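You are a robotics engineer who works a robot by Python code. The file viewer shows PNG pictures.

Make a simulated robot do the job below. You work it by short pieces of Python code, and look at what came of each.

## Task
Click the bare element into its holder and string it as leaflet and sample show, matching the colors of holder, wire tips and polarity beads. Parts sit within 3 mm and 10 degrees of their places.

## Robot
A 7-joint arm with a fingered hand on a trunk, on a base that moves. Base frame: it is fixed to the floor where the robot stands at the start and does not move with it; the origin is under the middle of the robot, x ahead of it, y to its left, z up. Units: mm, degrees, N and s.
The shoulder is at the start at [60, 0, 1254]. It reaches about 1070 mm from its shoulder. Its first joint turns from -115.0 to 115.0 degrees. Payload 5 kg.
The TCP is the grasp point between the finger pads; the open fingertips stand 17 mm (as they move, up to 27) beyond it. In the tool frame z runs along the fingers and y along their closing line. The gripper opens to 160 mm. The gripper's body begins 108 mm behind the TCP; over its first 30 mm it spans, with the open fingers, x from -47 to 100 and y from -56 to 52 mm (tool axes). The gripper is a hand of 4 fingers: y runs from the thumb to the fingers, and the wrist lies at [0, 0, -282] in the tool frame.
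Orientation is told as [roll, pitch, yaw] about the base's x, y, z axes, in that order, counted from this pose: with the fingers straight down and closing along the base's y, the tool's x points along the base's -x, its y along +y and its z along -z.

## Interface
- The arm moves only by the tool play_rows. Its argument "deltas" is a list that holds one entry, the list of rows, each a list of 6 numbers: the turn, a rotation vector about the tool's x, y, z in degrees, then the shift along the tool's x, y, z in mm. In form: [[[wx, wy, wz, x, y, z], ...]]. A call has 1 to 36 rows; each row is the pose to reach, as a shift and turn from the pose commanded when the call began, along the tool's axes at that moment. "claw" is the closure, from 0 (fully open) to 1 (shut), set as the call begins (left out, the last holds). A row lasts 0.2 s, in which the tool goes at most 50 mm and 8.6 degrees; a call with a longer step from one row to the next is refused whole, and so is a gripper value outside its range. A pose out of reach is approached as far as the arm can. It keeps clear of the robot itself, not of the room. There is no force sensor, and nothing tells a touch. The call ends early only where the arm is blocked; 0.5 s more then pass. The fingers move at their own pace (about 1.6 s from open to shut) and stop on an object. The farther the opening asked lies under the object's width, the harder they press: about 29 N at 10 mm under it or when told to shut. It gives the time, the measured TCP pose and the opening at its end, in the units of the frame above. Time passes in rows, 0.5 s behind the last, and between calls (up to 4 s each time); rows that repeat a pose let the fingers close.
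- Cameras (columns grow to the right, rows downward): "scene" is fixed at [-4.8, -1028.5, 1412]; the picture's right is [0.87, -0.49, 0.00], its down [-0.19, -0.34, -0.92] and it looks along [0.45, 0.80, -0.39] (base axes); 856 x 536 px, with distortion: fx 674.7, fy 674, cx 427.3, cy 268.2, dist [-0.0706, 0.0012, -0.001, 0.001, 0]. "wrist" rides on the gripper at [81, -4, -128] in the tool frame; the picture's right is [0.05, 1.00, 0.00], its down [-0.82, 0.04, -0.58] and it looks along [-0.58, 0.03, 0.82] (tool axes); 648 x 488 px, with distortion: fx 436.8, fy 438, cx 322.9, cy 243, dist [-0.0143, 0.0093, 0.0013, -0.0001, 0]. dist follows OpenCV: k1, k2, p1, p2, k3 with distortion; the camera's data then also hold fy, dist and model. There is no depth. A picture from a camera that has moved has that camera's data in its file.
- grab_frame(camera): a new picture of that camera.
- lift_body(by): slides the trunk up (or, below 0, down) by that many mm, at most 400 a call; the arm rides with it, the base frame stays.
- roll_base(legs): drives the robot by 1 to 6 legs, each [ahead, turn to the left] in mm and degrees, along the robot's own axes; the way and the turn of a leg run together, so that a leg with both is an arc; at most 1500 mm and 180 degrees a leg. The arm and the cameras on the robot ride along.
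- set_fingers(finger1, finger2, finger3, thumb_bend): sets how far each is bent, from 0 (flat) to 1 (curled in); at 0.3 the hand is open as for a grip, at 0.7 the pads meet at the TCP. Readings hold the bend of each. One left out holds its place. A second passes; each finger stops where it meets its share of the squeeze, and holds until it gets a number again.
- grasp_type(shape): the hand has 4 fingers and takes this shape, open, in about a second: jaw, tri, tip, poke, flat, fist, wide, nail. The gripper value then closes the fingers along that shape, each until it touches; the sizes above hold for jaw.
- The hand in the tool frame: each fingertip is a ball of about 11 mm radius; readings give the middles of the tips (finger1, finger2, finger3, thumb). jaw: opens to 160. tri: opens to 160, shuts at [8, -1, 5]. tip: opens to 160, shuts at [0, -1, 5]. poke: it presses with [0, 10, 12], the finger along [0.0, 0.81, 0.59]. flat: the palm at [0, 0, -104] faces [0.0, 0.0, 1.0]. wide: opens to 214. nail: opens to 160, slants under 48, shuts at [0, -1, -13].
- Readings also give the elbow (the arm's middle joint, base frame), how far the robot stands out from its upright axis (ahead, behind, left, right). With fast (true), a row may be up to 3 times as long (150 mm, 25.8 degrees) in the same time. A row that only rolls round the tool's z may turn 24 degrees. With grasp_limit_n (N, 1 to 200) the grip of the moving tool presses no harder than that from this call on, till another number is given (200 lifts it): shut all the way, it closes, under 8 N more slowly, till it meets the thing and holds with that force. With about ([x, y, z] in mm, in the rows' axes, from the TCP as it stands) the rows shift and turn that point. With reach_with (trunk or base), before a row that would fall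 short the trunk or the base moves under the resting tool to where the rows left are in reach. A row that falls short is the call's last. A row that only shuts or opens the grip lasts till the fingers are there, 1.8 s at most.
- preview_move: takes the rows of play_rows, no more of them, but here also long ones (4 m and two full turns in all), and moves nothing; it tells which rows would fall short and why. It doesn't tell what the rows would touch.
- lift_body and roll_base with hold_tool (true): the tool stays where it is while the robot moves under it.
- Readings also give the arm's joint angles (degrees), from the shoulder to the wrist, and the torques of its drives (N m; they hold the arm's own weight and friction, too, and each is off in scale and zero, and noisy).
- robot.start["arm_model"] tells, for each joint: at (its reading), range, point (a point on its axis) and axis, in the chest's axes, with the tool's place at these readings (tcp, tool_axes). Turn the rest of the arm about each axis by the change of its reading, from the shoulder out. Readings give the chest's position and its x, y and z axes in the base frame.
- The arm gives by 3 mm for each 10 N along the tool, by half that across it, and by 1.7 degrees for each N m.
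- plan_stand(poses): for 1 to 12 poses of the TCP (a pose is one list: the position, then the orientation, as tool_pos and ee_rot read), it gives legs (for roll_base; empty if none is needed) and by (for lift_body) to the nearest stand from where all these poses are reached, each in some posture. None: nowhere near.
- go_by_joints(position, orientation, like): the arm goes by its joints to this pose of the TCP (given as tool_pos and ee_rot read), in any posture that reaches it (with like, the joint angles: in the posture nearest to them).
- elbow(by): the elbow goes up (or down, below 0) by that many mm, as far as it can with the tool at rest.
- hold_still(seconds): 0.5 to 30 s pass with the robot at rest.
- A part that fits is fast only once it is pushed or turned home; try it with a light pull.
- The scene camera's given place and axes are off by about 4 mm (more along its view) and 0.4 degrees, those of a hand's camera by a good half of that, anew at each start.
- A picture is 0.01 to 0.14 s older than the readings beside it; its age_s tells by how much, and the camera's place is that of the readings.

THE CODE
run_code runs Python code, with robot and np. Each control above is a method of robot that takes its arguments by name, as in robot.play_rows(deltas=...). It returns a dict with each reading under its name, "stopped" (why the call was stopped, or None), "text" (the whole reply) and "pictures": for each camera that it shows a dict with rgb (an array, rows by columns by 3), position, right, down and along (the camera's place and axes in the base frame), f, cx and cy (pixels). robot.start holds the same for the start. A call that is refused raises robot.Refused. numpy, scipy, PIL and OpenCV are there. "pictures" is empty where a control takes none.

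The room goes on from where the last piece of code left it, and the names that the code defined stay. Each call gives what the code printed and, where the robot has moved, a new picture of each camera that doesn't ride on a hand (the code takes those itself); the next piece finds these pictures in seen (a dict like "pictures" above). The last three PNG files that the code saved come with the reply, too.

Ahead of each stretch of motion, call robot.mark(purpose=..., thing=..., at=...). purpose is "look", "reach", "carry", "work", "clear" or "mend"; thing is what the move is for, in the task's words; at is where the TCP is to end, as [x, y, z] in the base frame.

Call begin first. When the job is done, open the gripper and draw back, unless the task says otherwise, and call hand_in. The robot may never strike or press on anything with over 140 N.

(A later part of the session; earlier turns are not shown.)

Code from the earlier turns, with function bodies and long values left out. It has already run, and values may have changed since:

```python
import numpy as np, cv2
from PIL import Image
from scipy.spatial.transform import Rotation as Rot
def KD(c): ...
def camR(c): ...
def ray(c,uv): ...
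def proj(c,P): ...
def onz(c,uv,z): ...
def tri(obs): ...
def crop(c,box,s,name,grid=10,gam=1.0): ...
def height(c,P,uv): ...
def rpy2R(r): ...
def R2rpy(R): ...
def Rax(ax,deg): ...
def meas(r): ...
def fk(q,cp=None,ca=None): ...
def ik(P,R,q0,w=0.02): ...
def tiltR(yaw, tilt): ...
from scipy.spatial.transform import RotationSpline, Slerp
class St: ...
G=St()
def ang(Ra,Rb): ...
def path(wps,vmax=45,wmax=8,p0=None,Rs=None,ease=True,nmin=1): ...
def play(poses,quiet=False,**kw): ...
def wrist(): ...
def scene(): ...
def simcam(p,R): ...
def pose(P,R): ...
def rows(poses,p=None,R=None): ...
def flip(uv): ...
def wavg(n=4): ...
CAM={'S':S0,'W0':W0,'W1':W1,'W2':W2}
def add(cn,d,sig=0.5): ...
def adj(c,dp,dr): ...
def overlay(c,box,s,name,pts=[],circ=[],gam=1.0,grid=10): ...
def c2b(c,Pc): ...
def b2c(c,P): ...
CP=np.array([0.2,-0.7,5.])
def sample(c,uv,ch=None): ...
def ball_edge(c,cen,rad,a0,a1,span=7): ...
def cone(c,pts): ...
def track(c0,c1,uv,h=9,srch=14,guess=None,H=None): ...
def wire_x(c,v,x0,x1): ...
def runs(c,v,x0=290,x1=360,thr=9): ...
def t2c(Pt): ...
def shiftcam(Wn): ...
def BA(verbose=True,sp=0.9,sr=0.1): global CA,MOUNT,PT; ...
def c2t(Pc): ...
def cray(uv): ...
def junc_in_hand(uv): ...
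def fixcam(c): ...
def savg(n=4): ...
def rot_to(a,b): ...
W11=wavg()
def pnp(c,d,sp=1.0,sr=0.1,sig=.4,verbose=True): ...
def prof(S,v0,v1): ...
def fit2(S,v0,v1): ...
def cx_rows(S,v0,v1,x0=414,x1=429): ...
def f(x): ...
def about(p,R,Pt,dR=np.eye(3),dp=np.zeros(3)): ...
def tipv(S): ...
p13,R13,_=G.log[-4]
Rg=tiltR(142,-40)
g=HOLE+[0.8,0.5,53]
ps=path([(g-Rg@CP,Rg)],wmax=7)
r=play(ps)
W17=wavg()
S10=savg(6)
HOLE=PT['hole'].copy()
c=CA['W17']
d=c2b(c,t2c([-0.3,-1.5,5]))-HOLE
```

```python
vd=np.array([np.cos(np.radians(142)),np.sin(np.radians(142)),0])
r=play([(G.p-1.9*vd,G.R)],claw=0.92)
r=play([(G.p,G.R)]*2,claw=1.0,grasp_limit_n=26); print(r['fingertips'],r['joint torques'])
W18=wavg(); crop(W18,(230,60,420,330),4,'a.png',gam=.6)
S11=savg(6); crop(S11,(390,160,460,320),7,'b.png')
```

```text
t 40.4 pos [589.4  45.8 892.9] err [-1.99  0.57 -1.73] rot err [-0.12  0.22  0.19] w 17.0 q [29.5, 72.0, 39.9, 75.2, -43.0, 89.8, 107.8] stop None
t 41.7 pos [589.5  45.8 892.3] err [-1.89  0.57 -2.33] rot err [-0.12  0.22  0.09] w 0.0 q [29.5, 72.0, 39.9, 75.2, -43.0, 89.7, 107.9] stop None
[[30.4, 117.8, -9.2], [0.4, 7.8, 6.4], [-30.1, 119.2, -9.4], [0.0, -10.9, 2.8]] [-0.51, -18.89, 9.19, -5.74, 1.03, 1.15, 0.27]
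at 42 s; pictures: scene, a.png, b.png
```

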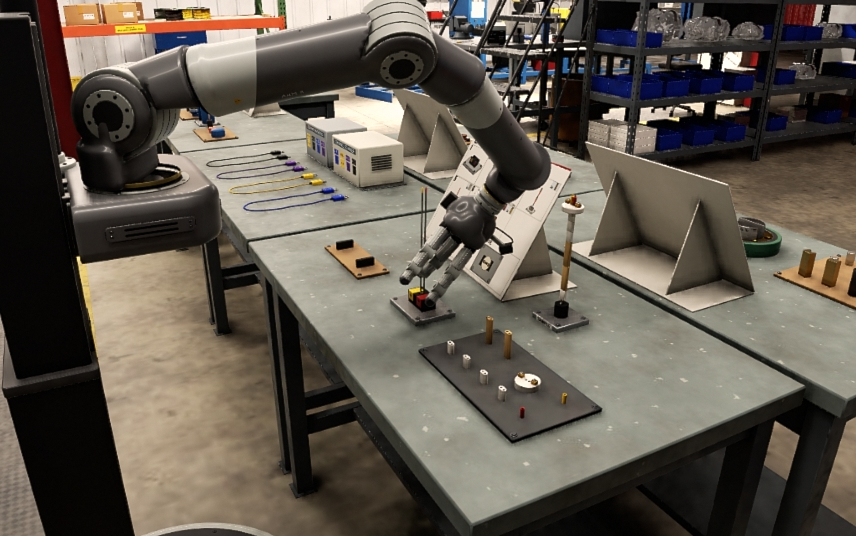

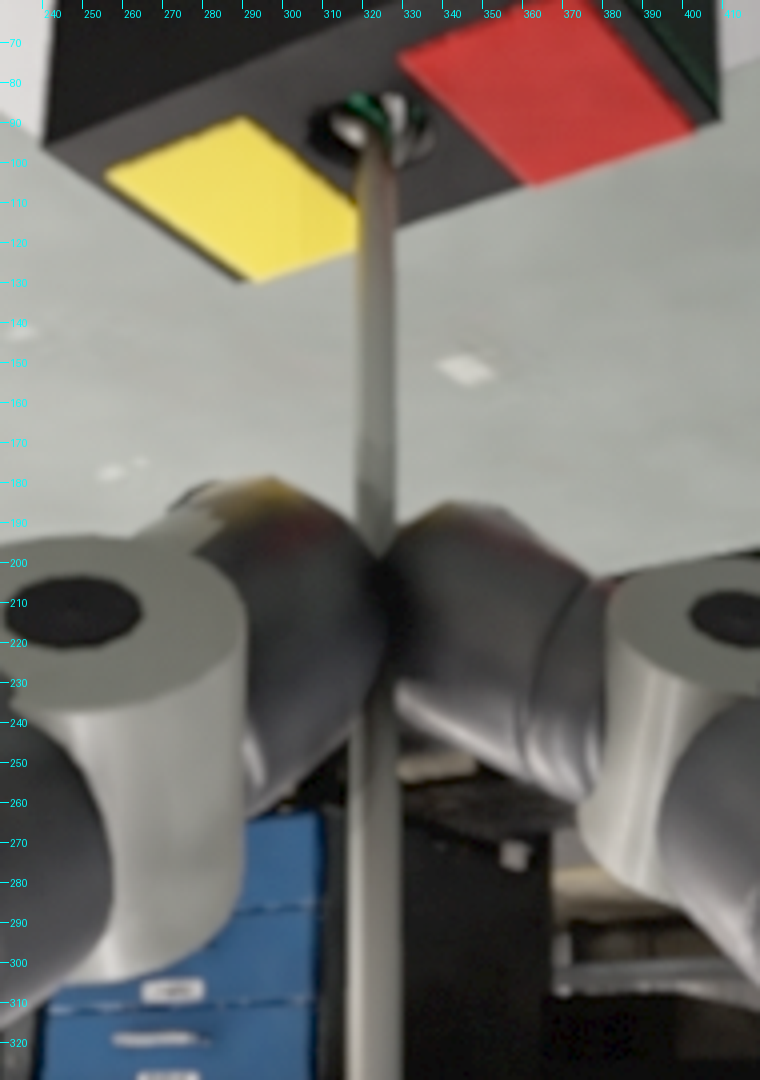

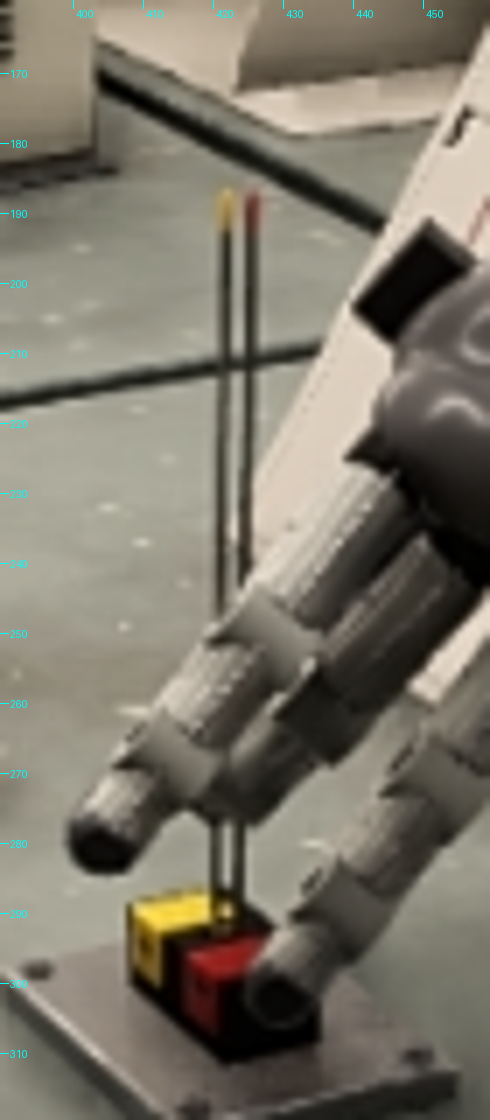

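```python
v=CA['W17']['position']-HOLE; az=np.degrees(np.arctan2(v[1],v[0])); hv=(PT['blk top FR']+PT['blk top BR']-PT['blk top FL']-PT['blk top BL']); azH=np.degrees(np.arctan2(hv[1],hv[0])); print(az,azH)
robot.mark(purpose='work',thing='bare element into holder',at=[588,46,892])
Pg=np.array([-0.3,-1.5,5]); g0=G.p+G.R@Pg; g1=g0+1.5*vd+[0,0,0.5]
n=8; dA=azH-az; R_0=G.R.copy(); ps=[]
for s_ in np.cumsum([.5,.9,1,1,1,1,1,.9,.5])/7.8:
    Rk=Rax([0,0,1],dA*s_)@R_0; ps.append((g0+(g1-g0)*min(1,2*s_)-Rk@Pg,Rk))
r=play(ps); print(r['fingertips'],r['joint torques'])
W19=wavg(); crop(W19,(0,0,648,488),2,'a.png',grid=50,gam=.7)
S12=savg(6); crop(S12,(390,160,460,320),7,'b.png'); print(tipv(S12))
```

```text
-36.412543155190384 -91.57898237745547
t 44.6 pos [585.5  48.7 892.4] err [-1.23  2.6  -2.73] rot err [ 0.01  0.15 -0.01] w 0.0 q [50.6, 63.6, 43.8, 107.0, -10.5, 37.3, 151.6] stop None
[[29.9, 94.2, 4.7], [0.4, 7.8, 6.4], [-29.9, 92.7, 4.9], [0.0, -12.0, 4.9]] [-0.02, -15.0, 10.04, -3.19, 0.95, 0.7, 0.22]
(np.float64(187.77222777222778), np.float64(417.1978021978022))
at 45 s; pictures: scene, a.png, b.png
```

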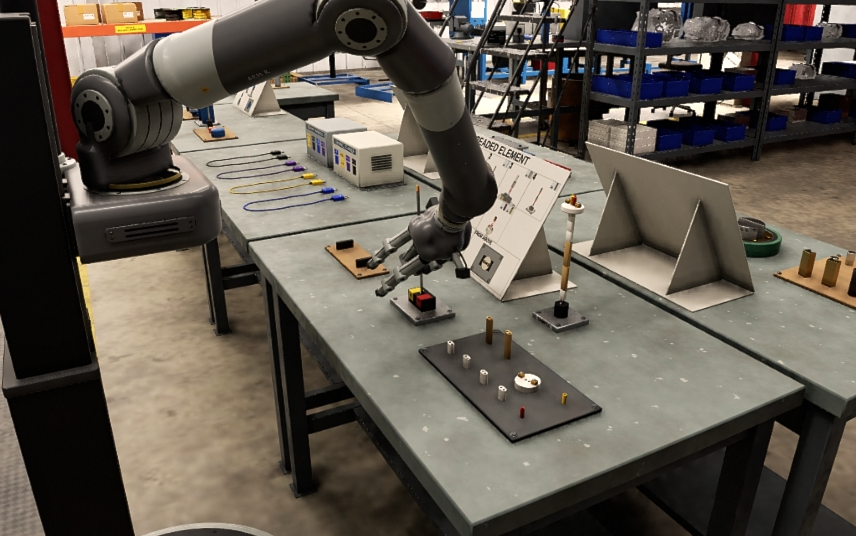

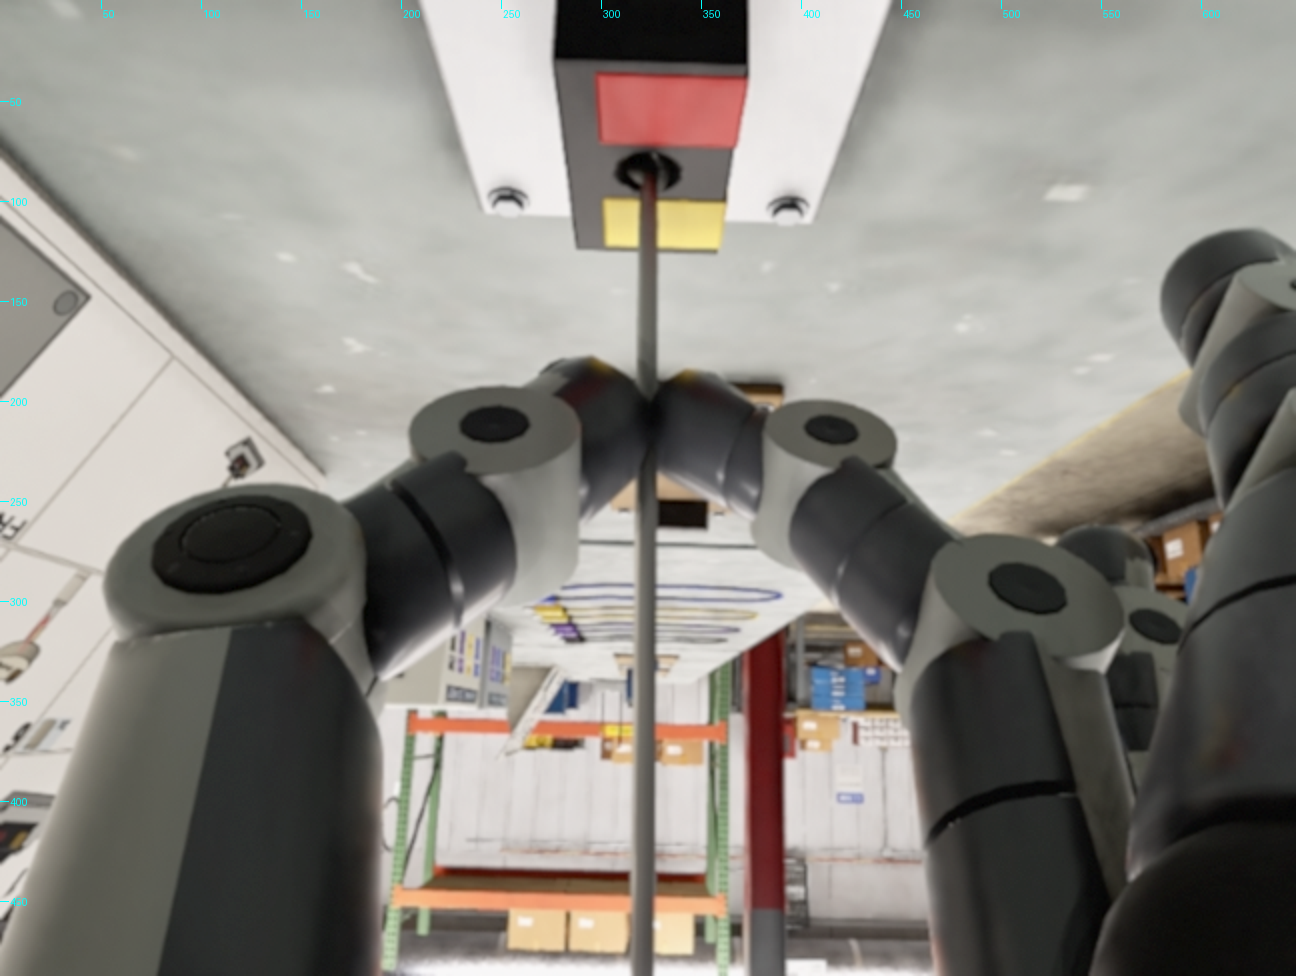

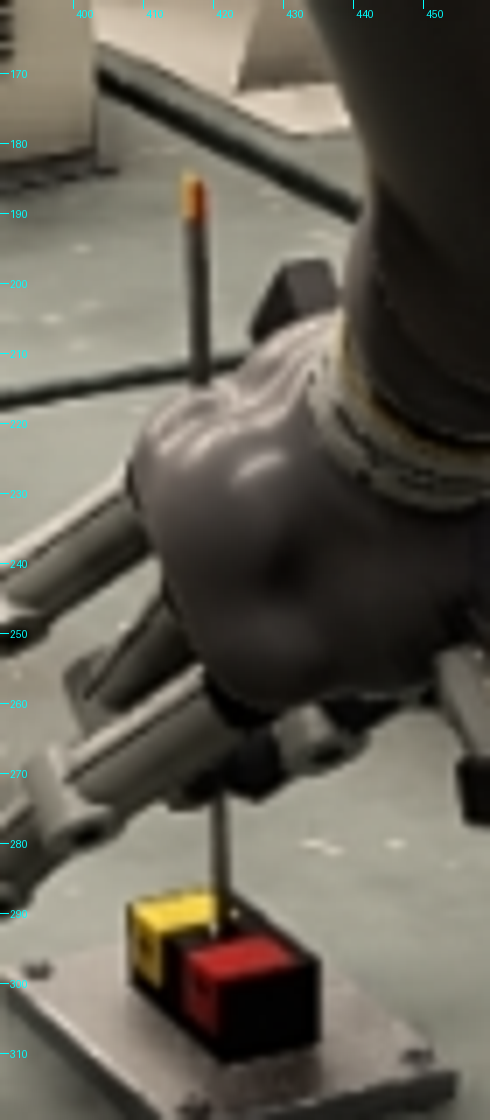

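```python
robot.mark(purpose='work',thing='bare element into holder',at=[588,45,885])
p1=G.p+[1.2,-1.7,-1]
r=play([(p1-[0,0,d],G.R) for d in (0,2.5,5,7.5,9,9)]); print(r['fingertips'],r['joint torques'])
W20=wavg(); S13=savg(6); print(tipv(S13))
Image.fromarray(np.hstack([np.array(crop(c,(260,50,390,270),5,None,gam=.6)) for c in (W19,W20)])).save('a.png')
```

```text
t 45.9 pos [587.   46.1 888.6] err [-0.93  1.7   3.47] rot err [0.3  0.06 0.13] w 0.0 q [50.3, 64.5, 43.4, 106.0, -10.5, 37.8, 150.8] stop None
[[29.7, 95.3, 4.3], [-0.2, 7.7, 5.3], [-30.6, 95.0, 4.4], [-0.2, -9.5, 3.1]] [0.21, -11.94, 4.55, -3.91, -0.49, -0.56, 0.17]
(np.float64(189.13651591289783), np.float64(420.78391959798995))
at 46 s; pictures: scene, a.png
```

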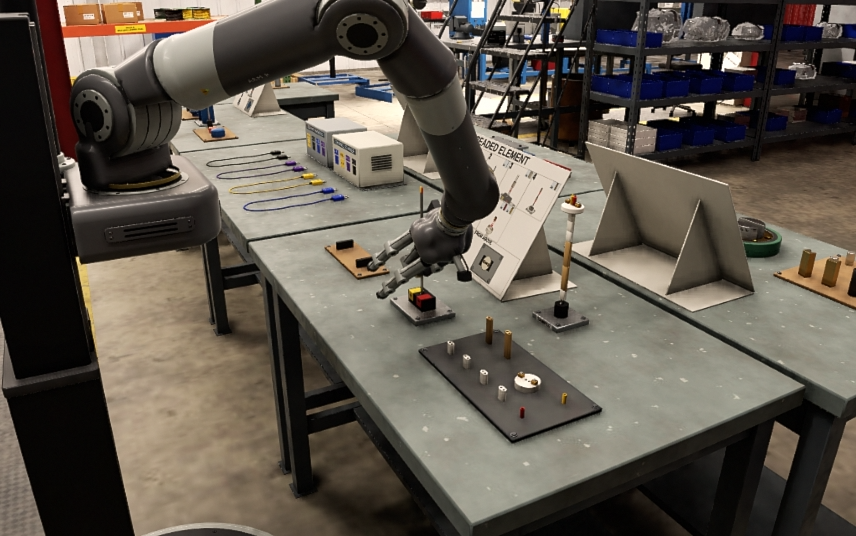

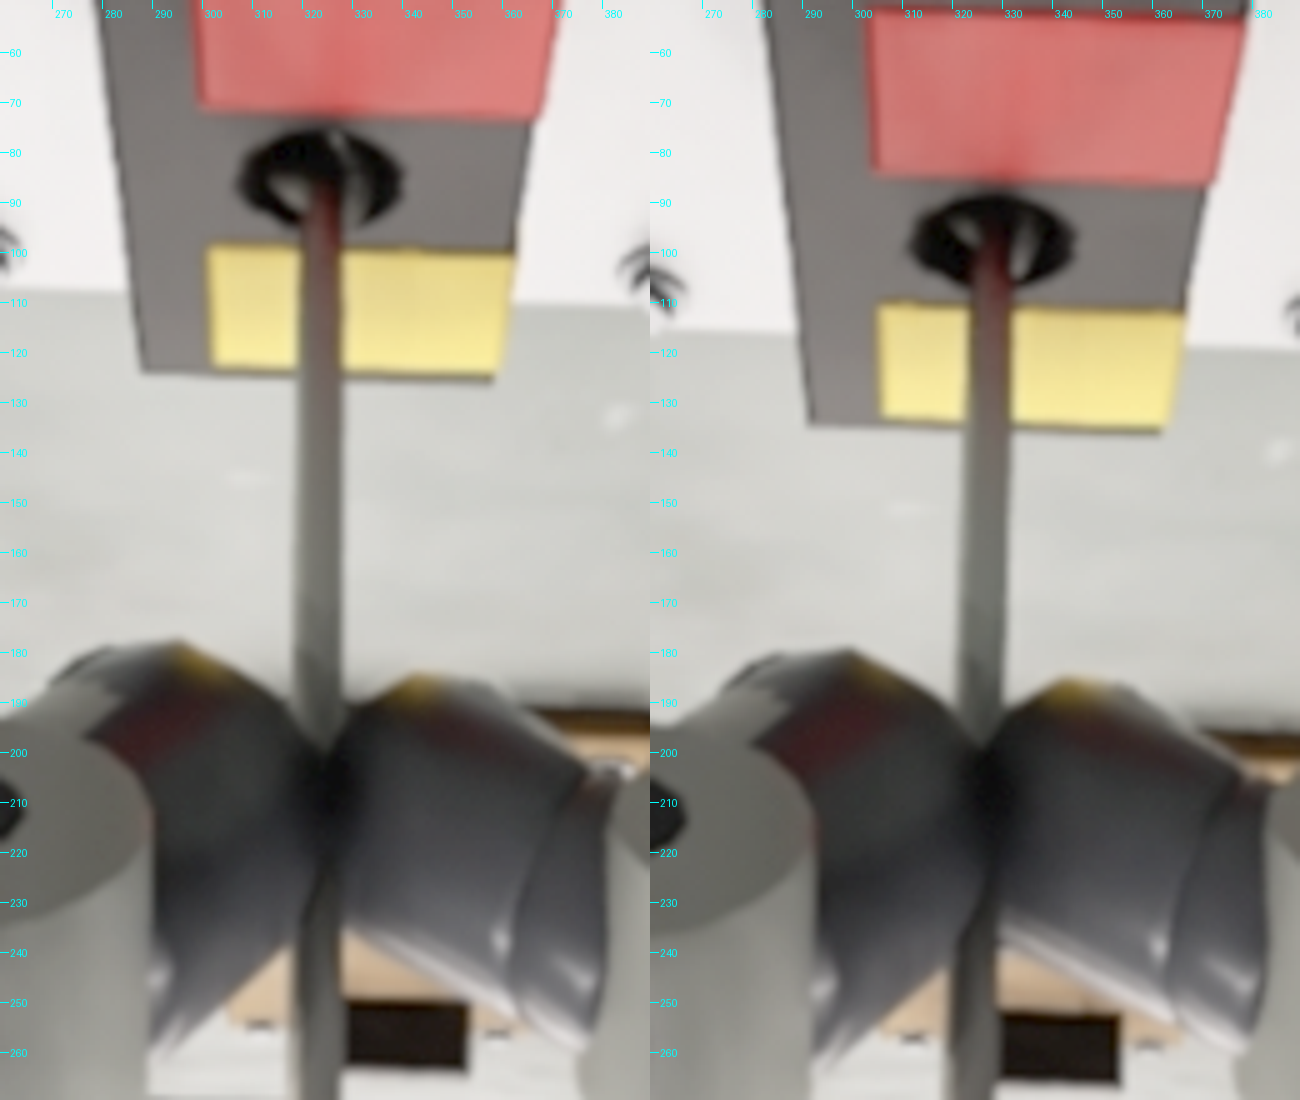

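```python
r=play([(G.p-[0,0,d],G.R) for d in (3,6,6)]); print(r['fingertips'],r['joint torques'])
W21=wavg(2); S14=savg(6); print(tipv(S14))
r=play([(G.p+[0,0,d],G.R) for d in (4,8,11,13)]); print(r['fingertips'],r['joint torques'])
W22=wavg(2); S15=savg(6); print(tipv(S15))
Image.fromarray(np.hstack([np.array(crop(c,(280,50,370,270),5,None,gam=.6)) for c in (W20,W21,W22)])).save('a.png')
```

```text
t 46.8 pos [587.   46.7 885. ] err [-0.93  2.3   5.87] rot err [0.41 0.13 0.3 ] w 0.7 q [50.1, 65.0, 43.1, 105.6, -10.5, 37.8, 150.4] stop None
[[29.7, 95.3, 4.3], [-0.2, 7.7, 5.3], [-30.6, 95.0, 4.4], [-0.2, -9.5, 3.1]] [1.07, -11.48, 2.45, -3.17, -1.19, -0.98, 0.18]
(np.float64(189.09751434034416), np.float64(420.7906309751434))
t 47.7 pos [586.1  45.8 887.2] err [-1.83  1.4  -4.93] rot err [0.12 0.3  0.12] w 0.0 q [50.5, 64.6, 43.6, 106.2, -11.3, 37.6, 151.6] stop None
[[29.7, 95.3, 4.3], [-0.2, 7.7, 5.3], [-30.6, 95.0, 4.4], [-0.4, -10.6, 3.8]] [1.14, -16.81, 10.38, -4.61, 1.0, 0.57, 0.25]
(np.float64(189.22772277227722), np.float64(420.8049504950495))
at 48 s; pictures: scene, a.png
```

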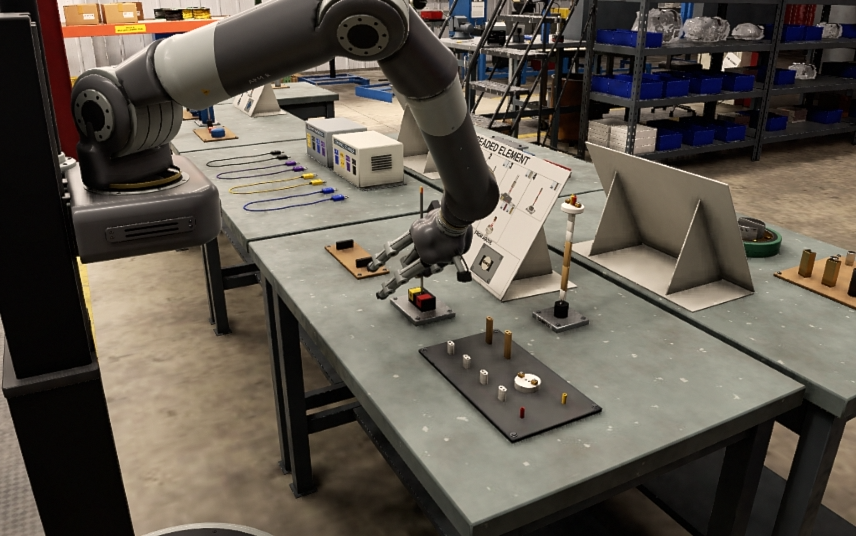

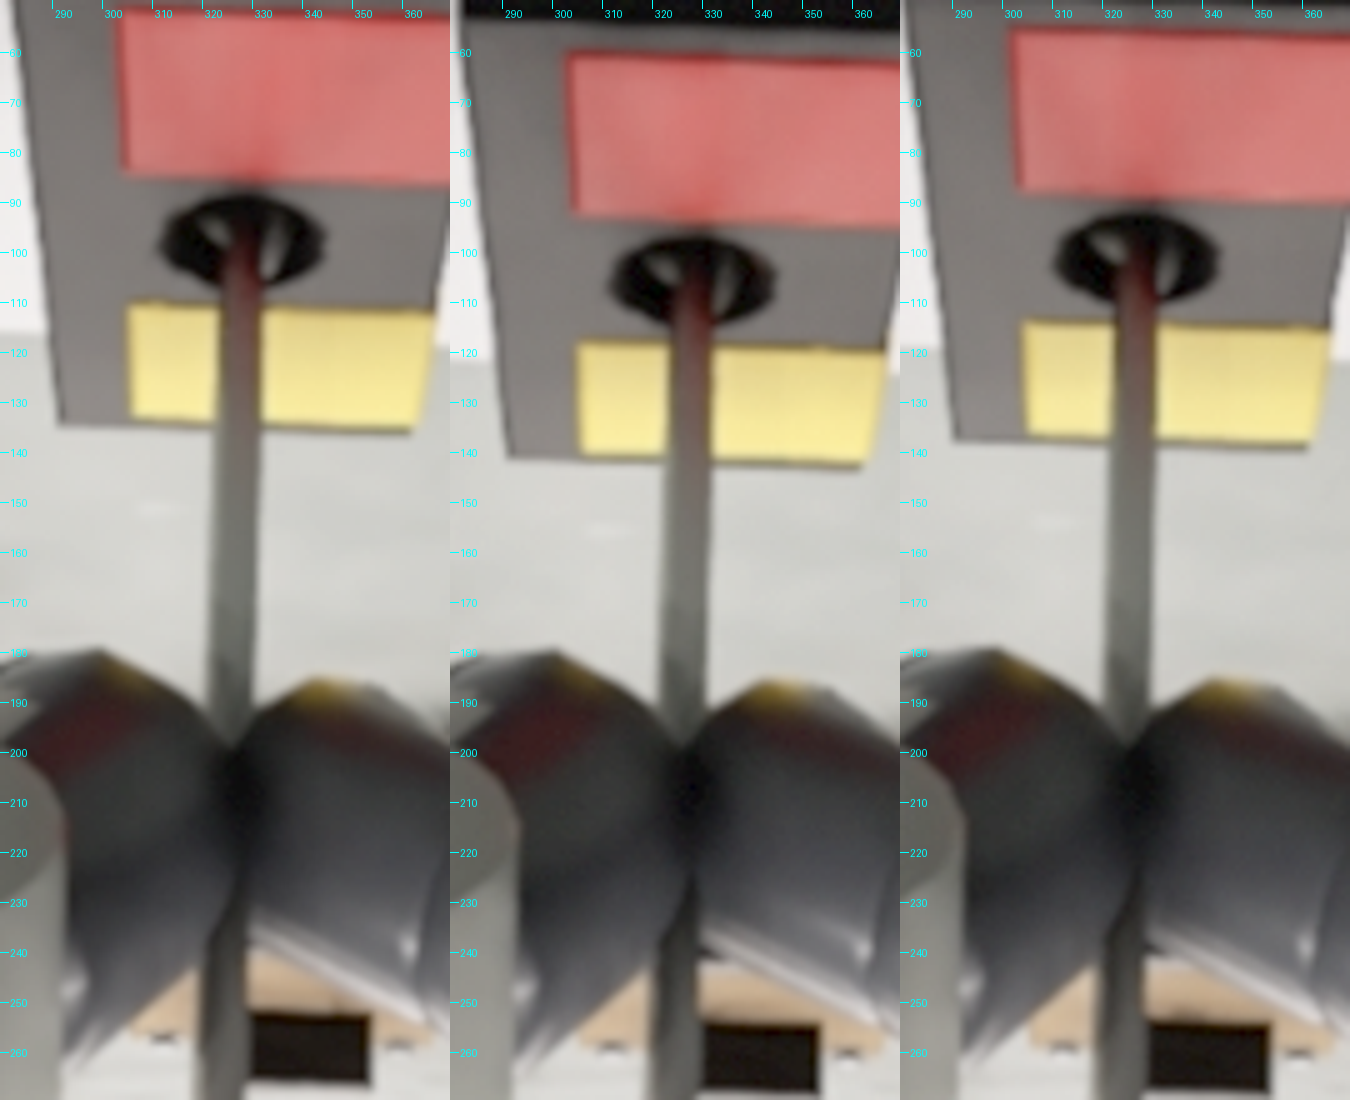

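```python
r=play([(G.p+[0,0,d],G.R) for d in (2,3.5)]); print(r['fingertips'],r['joint torques'])
W23=wavg(2); S16=savg(6); print(tipv(S16))
Image.fromarray(np.hstack([np.array(crop(c,(280,50,370,270),5,None,gam=.6)) for c in (W22,W23)])).save('a.png')
```

```text
t 48.6 pos [587.2  43.4 893.5] err [-0.73 -1.   -2.13] rot err [0.11 0.22 0.06] w 0.0 q [50.9, 63.9, 43.8, 106.3, -11.2, 38.1, 151.4] stop None
[[30.1, 91.4, 6.2], [0.2, 9.7, 5.2], [-29.8, 91.1, 5.7], [-0.4, -10.6, 3.8]] [0.2, -15.28, 10.15, -3.17, 0.95, 0.58, 0.13]
(np.float64(186.9788293897883), np.float64(424.1917808219178))
at 49 s; pictures: scene, a.png
```

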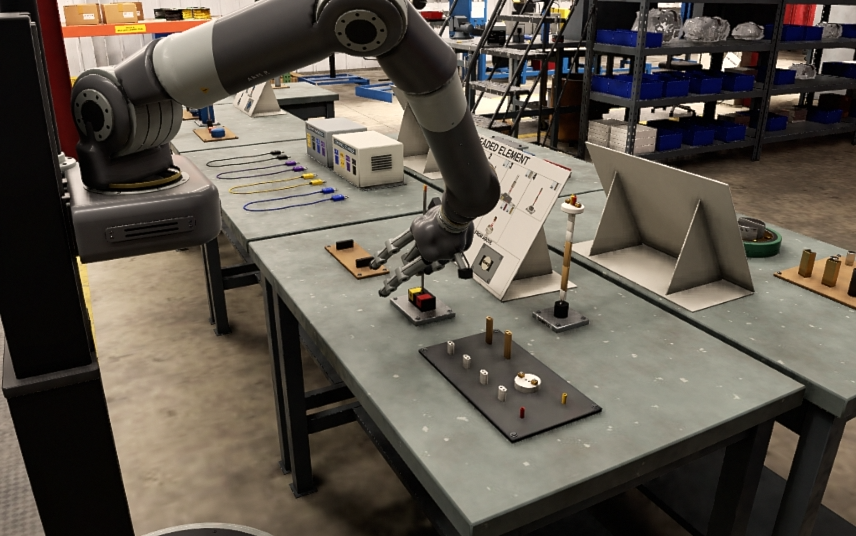

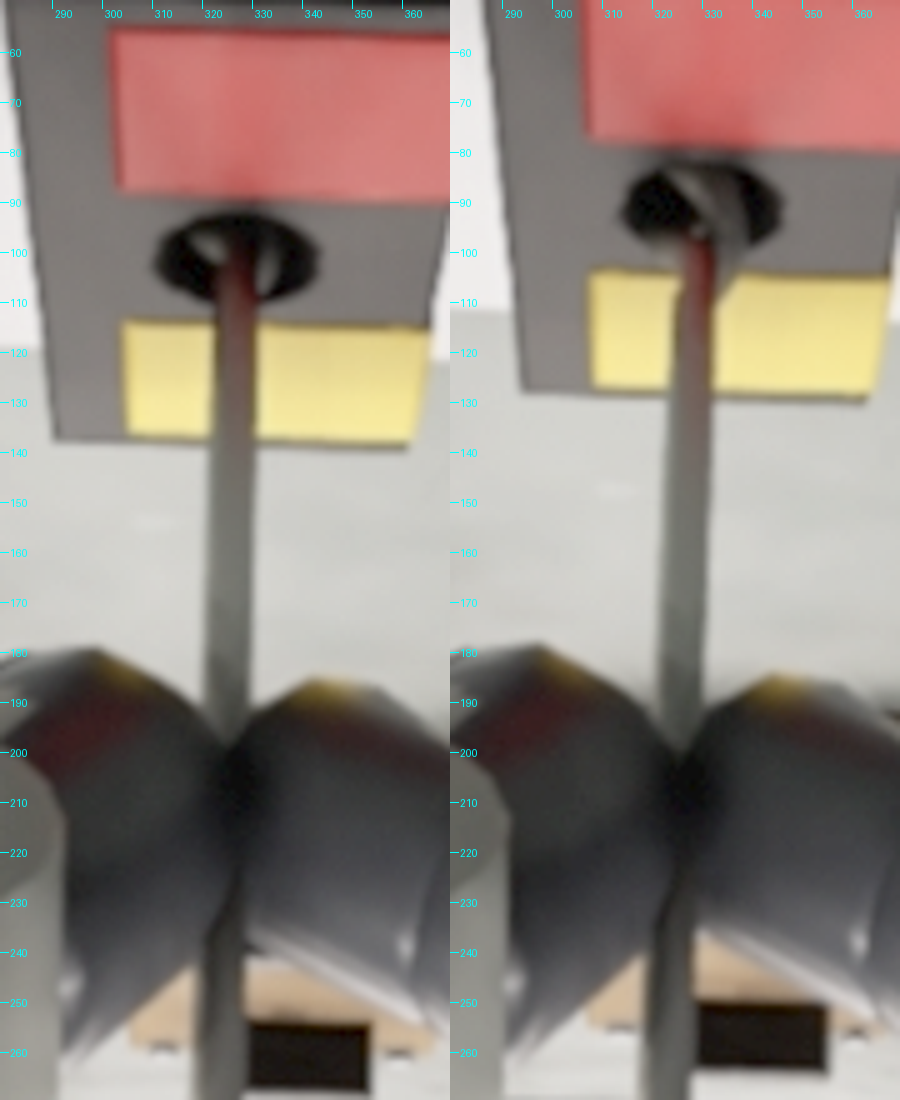

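```python
robot.mark(purpose='mend',thing='bare element into holder',at=[587,46,886])
p1=G.p+[-0.6,0.85,-2]
r=play([(p1-[0,0,d],G.R) for d in (0,3,6,9,12,12)]); print(r['fingertips'],r['joint torques'])
W24=wavg(2); S17=savg(6); print(tipv(S17))
Image.fromarray(np.hstack([np.array(crop(c,(280,50,370,270),5,None,gam=.6)) for c in (W21,W24)])).save('a.png')
```

```text
t 50.3 pos [586.2  47.  884.1] err [-1.13  1.75  2.47] rot err [0.31 0.14 0.1 ] w 0.2 q [50.3, 65.0, 43.3, 105.9, -10.8, 37.3, 151.0] stop None
[[29.7, 94.3, 4.9], [0.2, 7.5, 4.8], [-30.5, 95.1, 5.2], [-0.3, -10.0, 3.2]] [0.34, -12.31, 4.53, -2.52, -0.68, -0.08, 0.21]
(np.float64(189.06906338694418), np.float64(420.759697256386))
at 50 s; pictures: scene, a.png
```

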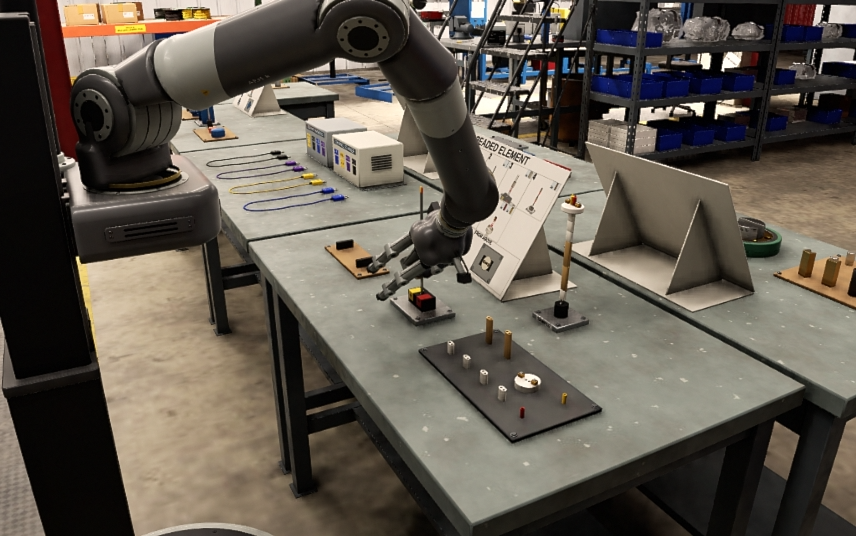

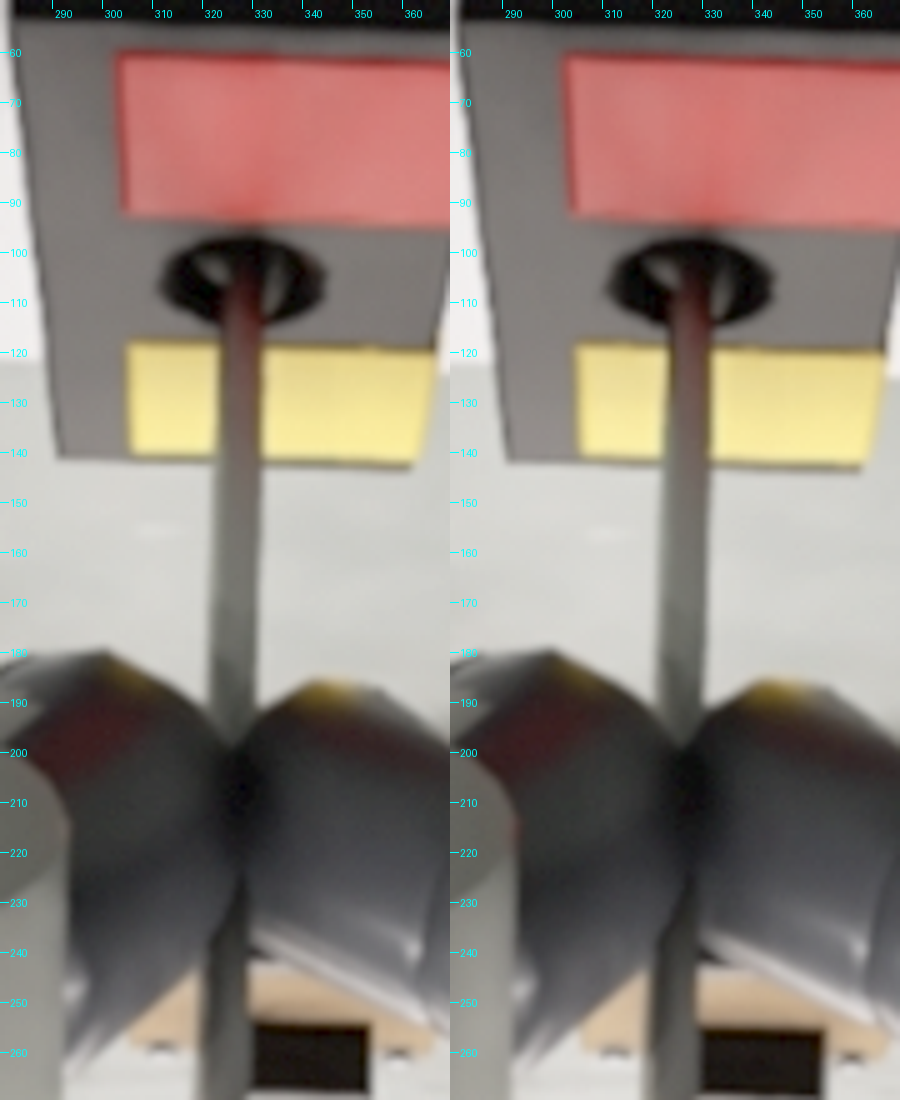

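```python
crop(S17,(528,295,595,335),16,'a.png',grid=5,gam=.7)
Image.fromarray(np.hstack([np.array(crop(S17,(555,188,590,218),18,None,grid=5)),np.array(crop(S17,(405,178,440,208),18,None,grid=5))])).save('b.png')
```

```text
at 50 s; pictures: a.png, b.png
```

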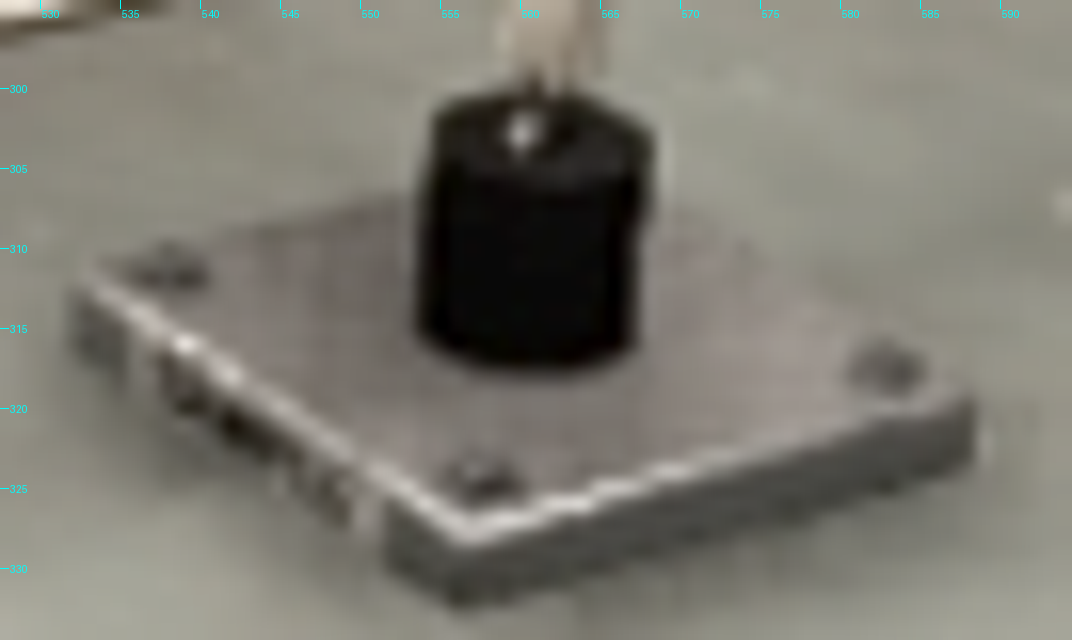

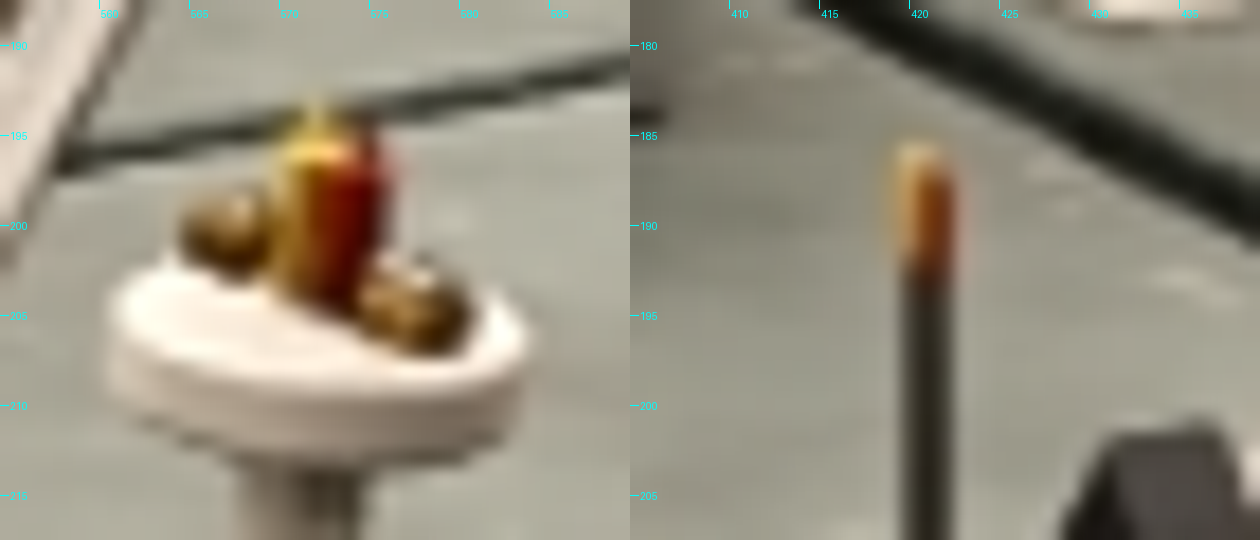

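```python
cs=CA['S']; zp=PT['pFR'][2]
FLs,BRs,FRs=[onz(cs,u,zp) for u in [(531.5,312),(588.7,319.7),(556.7,328)]]; Cs=(FLs+BRs)/2; print(zp,FLs,BRs,FRs,Cs)
for nm,uv in [('socket top',(561.3,303)),('bead1 bottom',(562,299.5)),('disc top',(572.2,205.3)),('pol top',(573,196.3)),('tip',(573.3,193.5))]: print(nm,height(cs,Cs,uv))
print('ours',height(cs,HOLE,(420.9,185.8)),HOLE)
print([tri([(cs,a),(CA['W1'],b)]) for a,b in [((557.7,324),(56.5,43)),((538,311),(121,93.5)),((583,317.3),(22,80.5)),((561.3,303),(62,104))]])
```

```text
811.0839484259925 [762.08 -87.2  811.08] [ 838.48 -169.19  811.08] [ 762.26 -165.24  811.08] [ 800.28 -128.19  811.08]
socket top (np.float64(839.0839484259925), np.float64(0.3926338089041416))
bead1 bottom (np.float64(846.8339484259925), np.float64(0.7921765218026185))
disc top (np.float64(1038.5839484259925), np.float64(3.1244380535295013))
pol top (np.float64(1055.5839484259925), np.float64(3.192425603149197))
tip (np.float64(1061.0839484259925), np.float64(3.264749683942514))
ours (np.float64(1060.6001831859708), np.float64(0.05383229988236954)) [587.81  49.19 837.6 ]
[(array([ 772.01, -156.66,  813.61]), [array([ 0.2, -0.2]), array([ 0.5, -0.4])]), (array([772.31, -95.06, 814.46]), [array([ 0.2, -0.1]), array([ 0.3, -0.3])]), (array([ 834.17, -158.03,  813.04]), [array([ 0.3, -0.3]), array([ 0.6, -0.5])]), (array([ 803.62, -126.44,  838.24]), [array([ 0.3, -0.3]), array([ 0.8, -0.7])])]
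at 50 s; pictures: none, as the robot has not moved
```

```python
robot.mark(purpose='clear',thing='bare element',at=[585,-20,950])
RB=tiltR(268.4,31.3)
r=play([(G.p+[0,0,3],G.R),(G.p+[0,0,4],G.R)],claw=0.75); print(tipv(savg(3)))
robot.mark(purpose='reach',thing='white bead',at=[539,-252,826])
Rm=Slerp([0,1],Rot.from_matrix([tiltR(88,-38),tiltR(88,-31.3)]))(.5).as_matrix()
wp=[((584,-10,940),G.R),((578,-70,985),Rm@Rax([0,0,1],-45)),((565,-140,990),Rm@Rax([0,0,1],-110)),((548,-230,925),RB)]
ps=path(wp,wmax=8.2)
print(len(ps),robot.preview_move(deltas=[rows(ps)])['text'])
for p_,R_ in ps[::2]: print(p_.round(),'f1',(p_+R_@[30,126,-14]).round(),'f3',(p_+R_@[-30,126,-14]).round(),'cam',(p_+R_@[95,0,-128]).round(),'back',(p_+R_@[-55,0,-130]).round())
```

```text
t 51.3 pos [587.6  47.5 884.8] err [ 0.27  2.25 -0.83] rot err [0.21 0.22 0.26] w 36.0 q [50.1, 64.9, 43.2, 106.0, -10.7, 37.1, 151.1] stop None
(np.float64(189.01533406352684), np.float64(420.77437020810515))
26 every row is in reach
fingertips at the last pose, as now bent (base frame): [[661.0, -210.0, 944.0], [575.0, -228.0, 919.0], [659.0, -262.0, 913.0], [518.0, -227.0, 921.0]]
[587.  31. 900.] f1 [459.   6. 891.] f3 [462.  52. 930.] cam [ 578. -123.  937.] back [ 584.  -10. 1035.]
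[583. -18. 946.] f1 [458. -50. 933.] f3 [456.  -3. 971.] cam [ 582. -173.  985.] back [ 578.  -58. 1082.]
[581. -42. 968.] f1 [ 470. -101.  937.] f3 [452. -56. 972.] cam [ 607. -192. 1014.] back [ 562.  -80. 1103.]
[579. -59. 981.] f1 [ 490. -142.  937.] f3 [ 457. -101.  966.] cam [ 629. -199. 1039.] back [ 547.  -97. 1113.]
[577. -76. 986.] f1 [ 517. -178.  931.] f3 [ 471. -145.  953.] cam [ 646. -201. 1057.] back [ 533. -120. 1113.]
[574. -94. 988.] f1 [ 548. -206.  927.] f3 [ 493. -184.  940.] cam [ 658. -201. 1072.] back [ 522. -148. 1107.]
[ 571. -110.  989.] f1 [ 580. -225.  927.] f3 [ 521. -216.  932.] cam [ 662. -196. 1087.] back [ 514. -176. 1100.]
[ 568. -127.  990.] f1 [ 612. -236.  933.] f3 [ 553. -241.  928.] cam [ 659. -192. 1103.] back [ 510. -206. 1092.]
[ 564. -145.  990.] f1 [ 640. -240.  943.] f3 [ 585. -259.  929.] cam [ 649. -188. 1117.] back [ 511. -236. 1084.]
[ 560. -165.  983.] f1 [ 663. -239.  951.] f3 [ 616. -270.  930.] cam [ 633. -187. 1123.] back [ 516. -265. 1071.]
[ 557. -185.  969.] f1 [ 677. -233.  955.] f3 [ 642. -274.  928.] cam [ 610. -189. 1119.] back [ 524. -293. 1053.]
[ 553. -206.  950.] f1 [ 681. -225.  956.] f3 [ 661. -273.  925.] cam [ 583. -198. 1106.] back [ 533. -319. 1032.]
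[ 549. -225.  930.] f1 [ 677. -217.  953.] f3 [ 672. -268.  922.] cam [ 555. -211. 1089.] back [ 543. -340. 1012.]
at 51 s; pictures: scene
```

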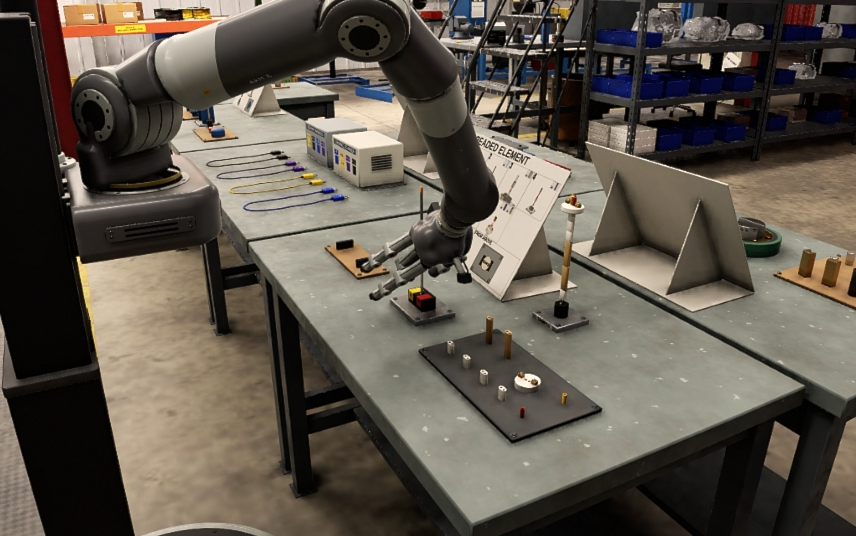

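```python
wp=[((584,-10,940),G.R),((578,-70,980),Rm@Rax([0,0,1],-45)),((565,-150,980),Rm@Rax([0,0,1],-110)),((545,-262,915),RB)]
ps=path(wp,wmax=8.2)
r=play(ps,claw=0.7); print(r['fingertips'])
W25=wavg(); crop(W25,(0,0,648,488),2,'a.png',grid=50)
SE=savg(8); print(tipv(SE))
```

```text
t 56.9 pos [ 544.5 -263.   913.5] err [-0.5 -1.  -1.5] rot err [-0.   -0.17 -0.1 ] w 48.5 q [82.0, 79.5, 65.7, 87.7, -66.3, 80.2, -34.3] stop None
[[29.5, 124.2, -15.5], [0.1, 34.1, 6.1], [-30.3, 124.2, -13.9], [-0.2, -36.9, 3.5]]
(np.float64(191.92307692307693), np.float64(420.9230769230769))
at 57 s; pictures: scene, a.png
```

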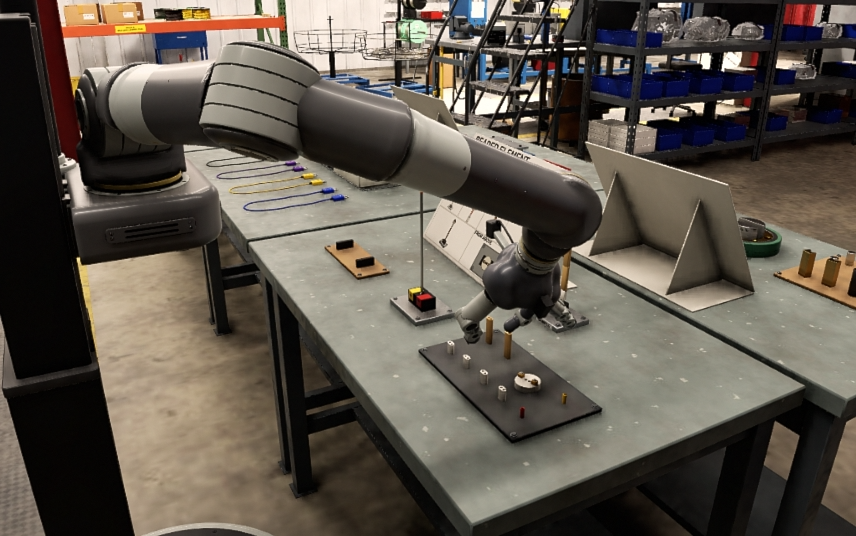

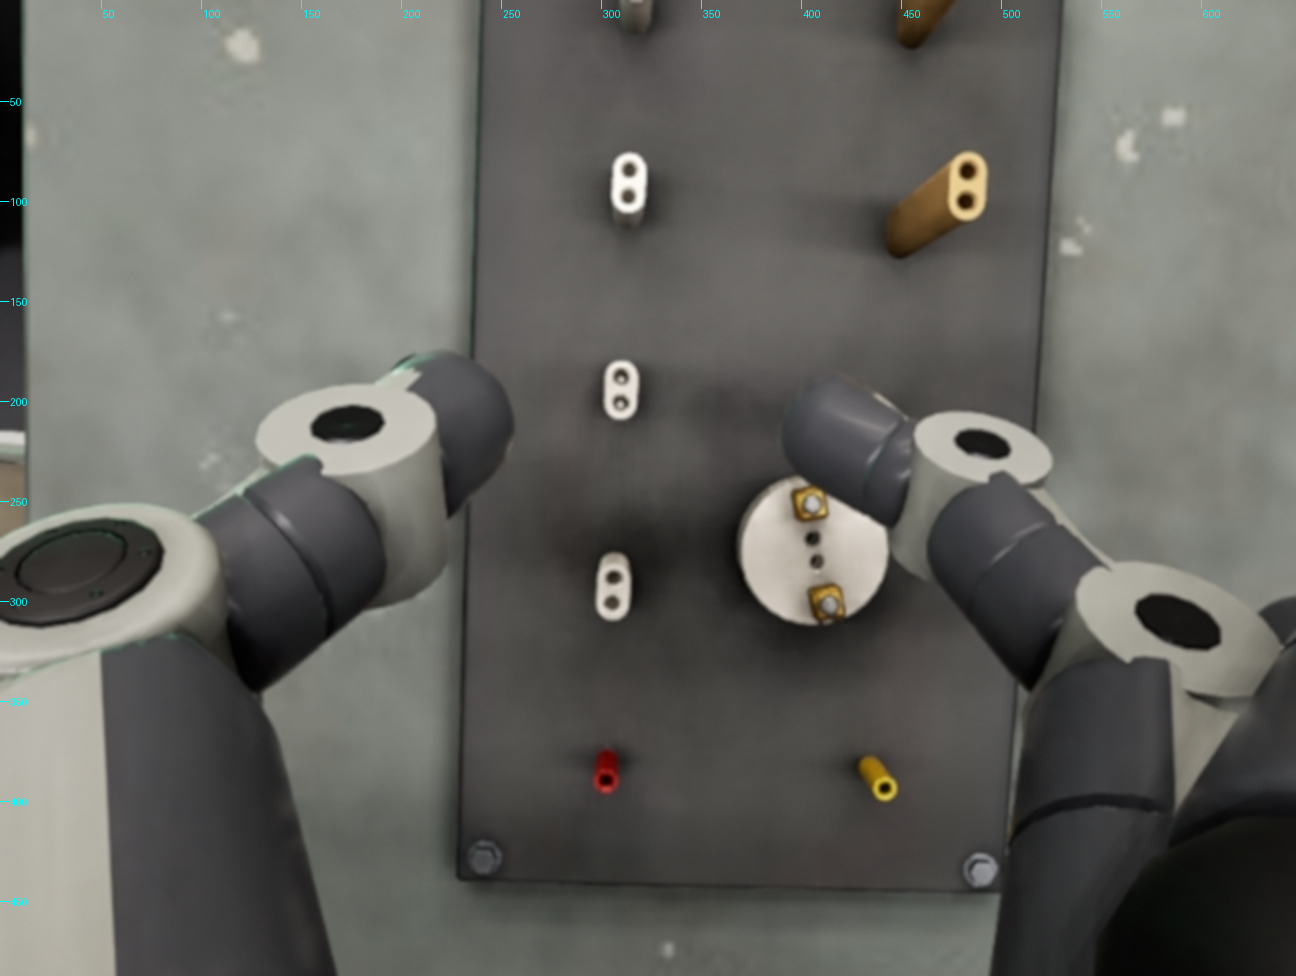

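```python
Image.fromarray(np.hstack([np.array(crop(W25,b,12,None,grid=5)) for b in [(298,68,332,118),(293,170,327,220),(289,268,323,318)]])).save('a.png')
crop(W25,(360,230,455,320),11,'b.png',grid=5)
Image.fromarray(np.hstack([np.array(crop(W25,b,9,None,grid=10)) for b in [(435,70,500,135),(285,355,320,420),(420,355,455,420)]])).save('c.png')
```

```text
at 57 s; pictures: a.png, b.png, c.png
```

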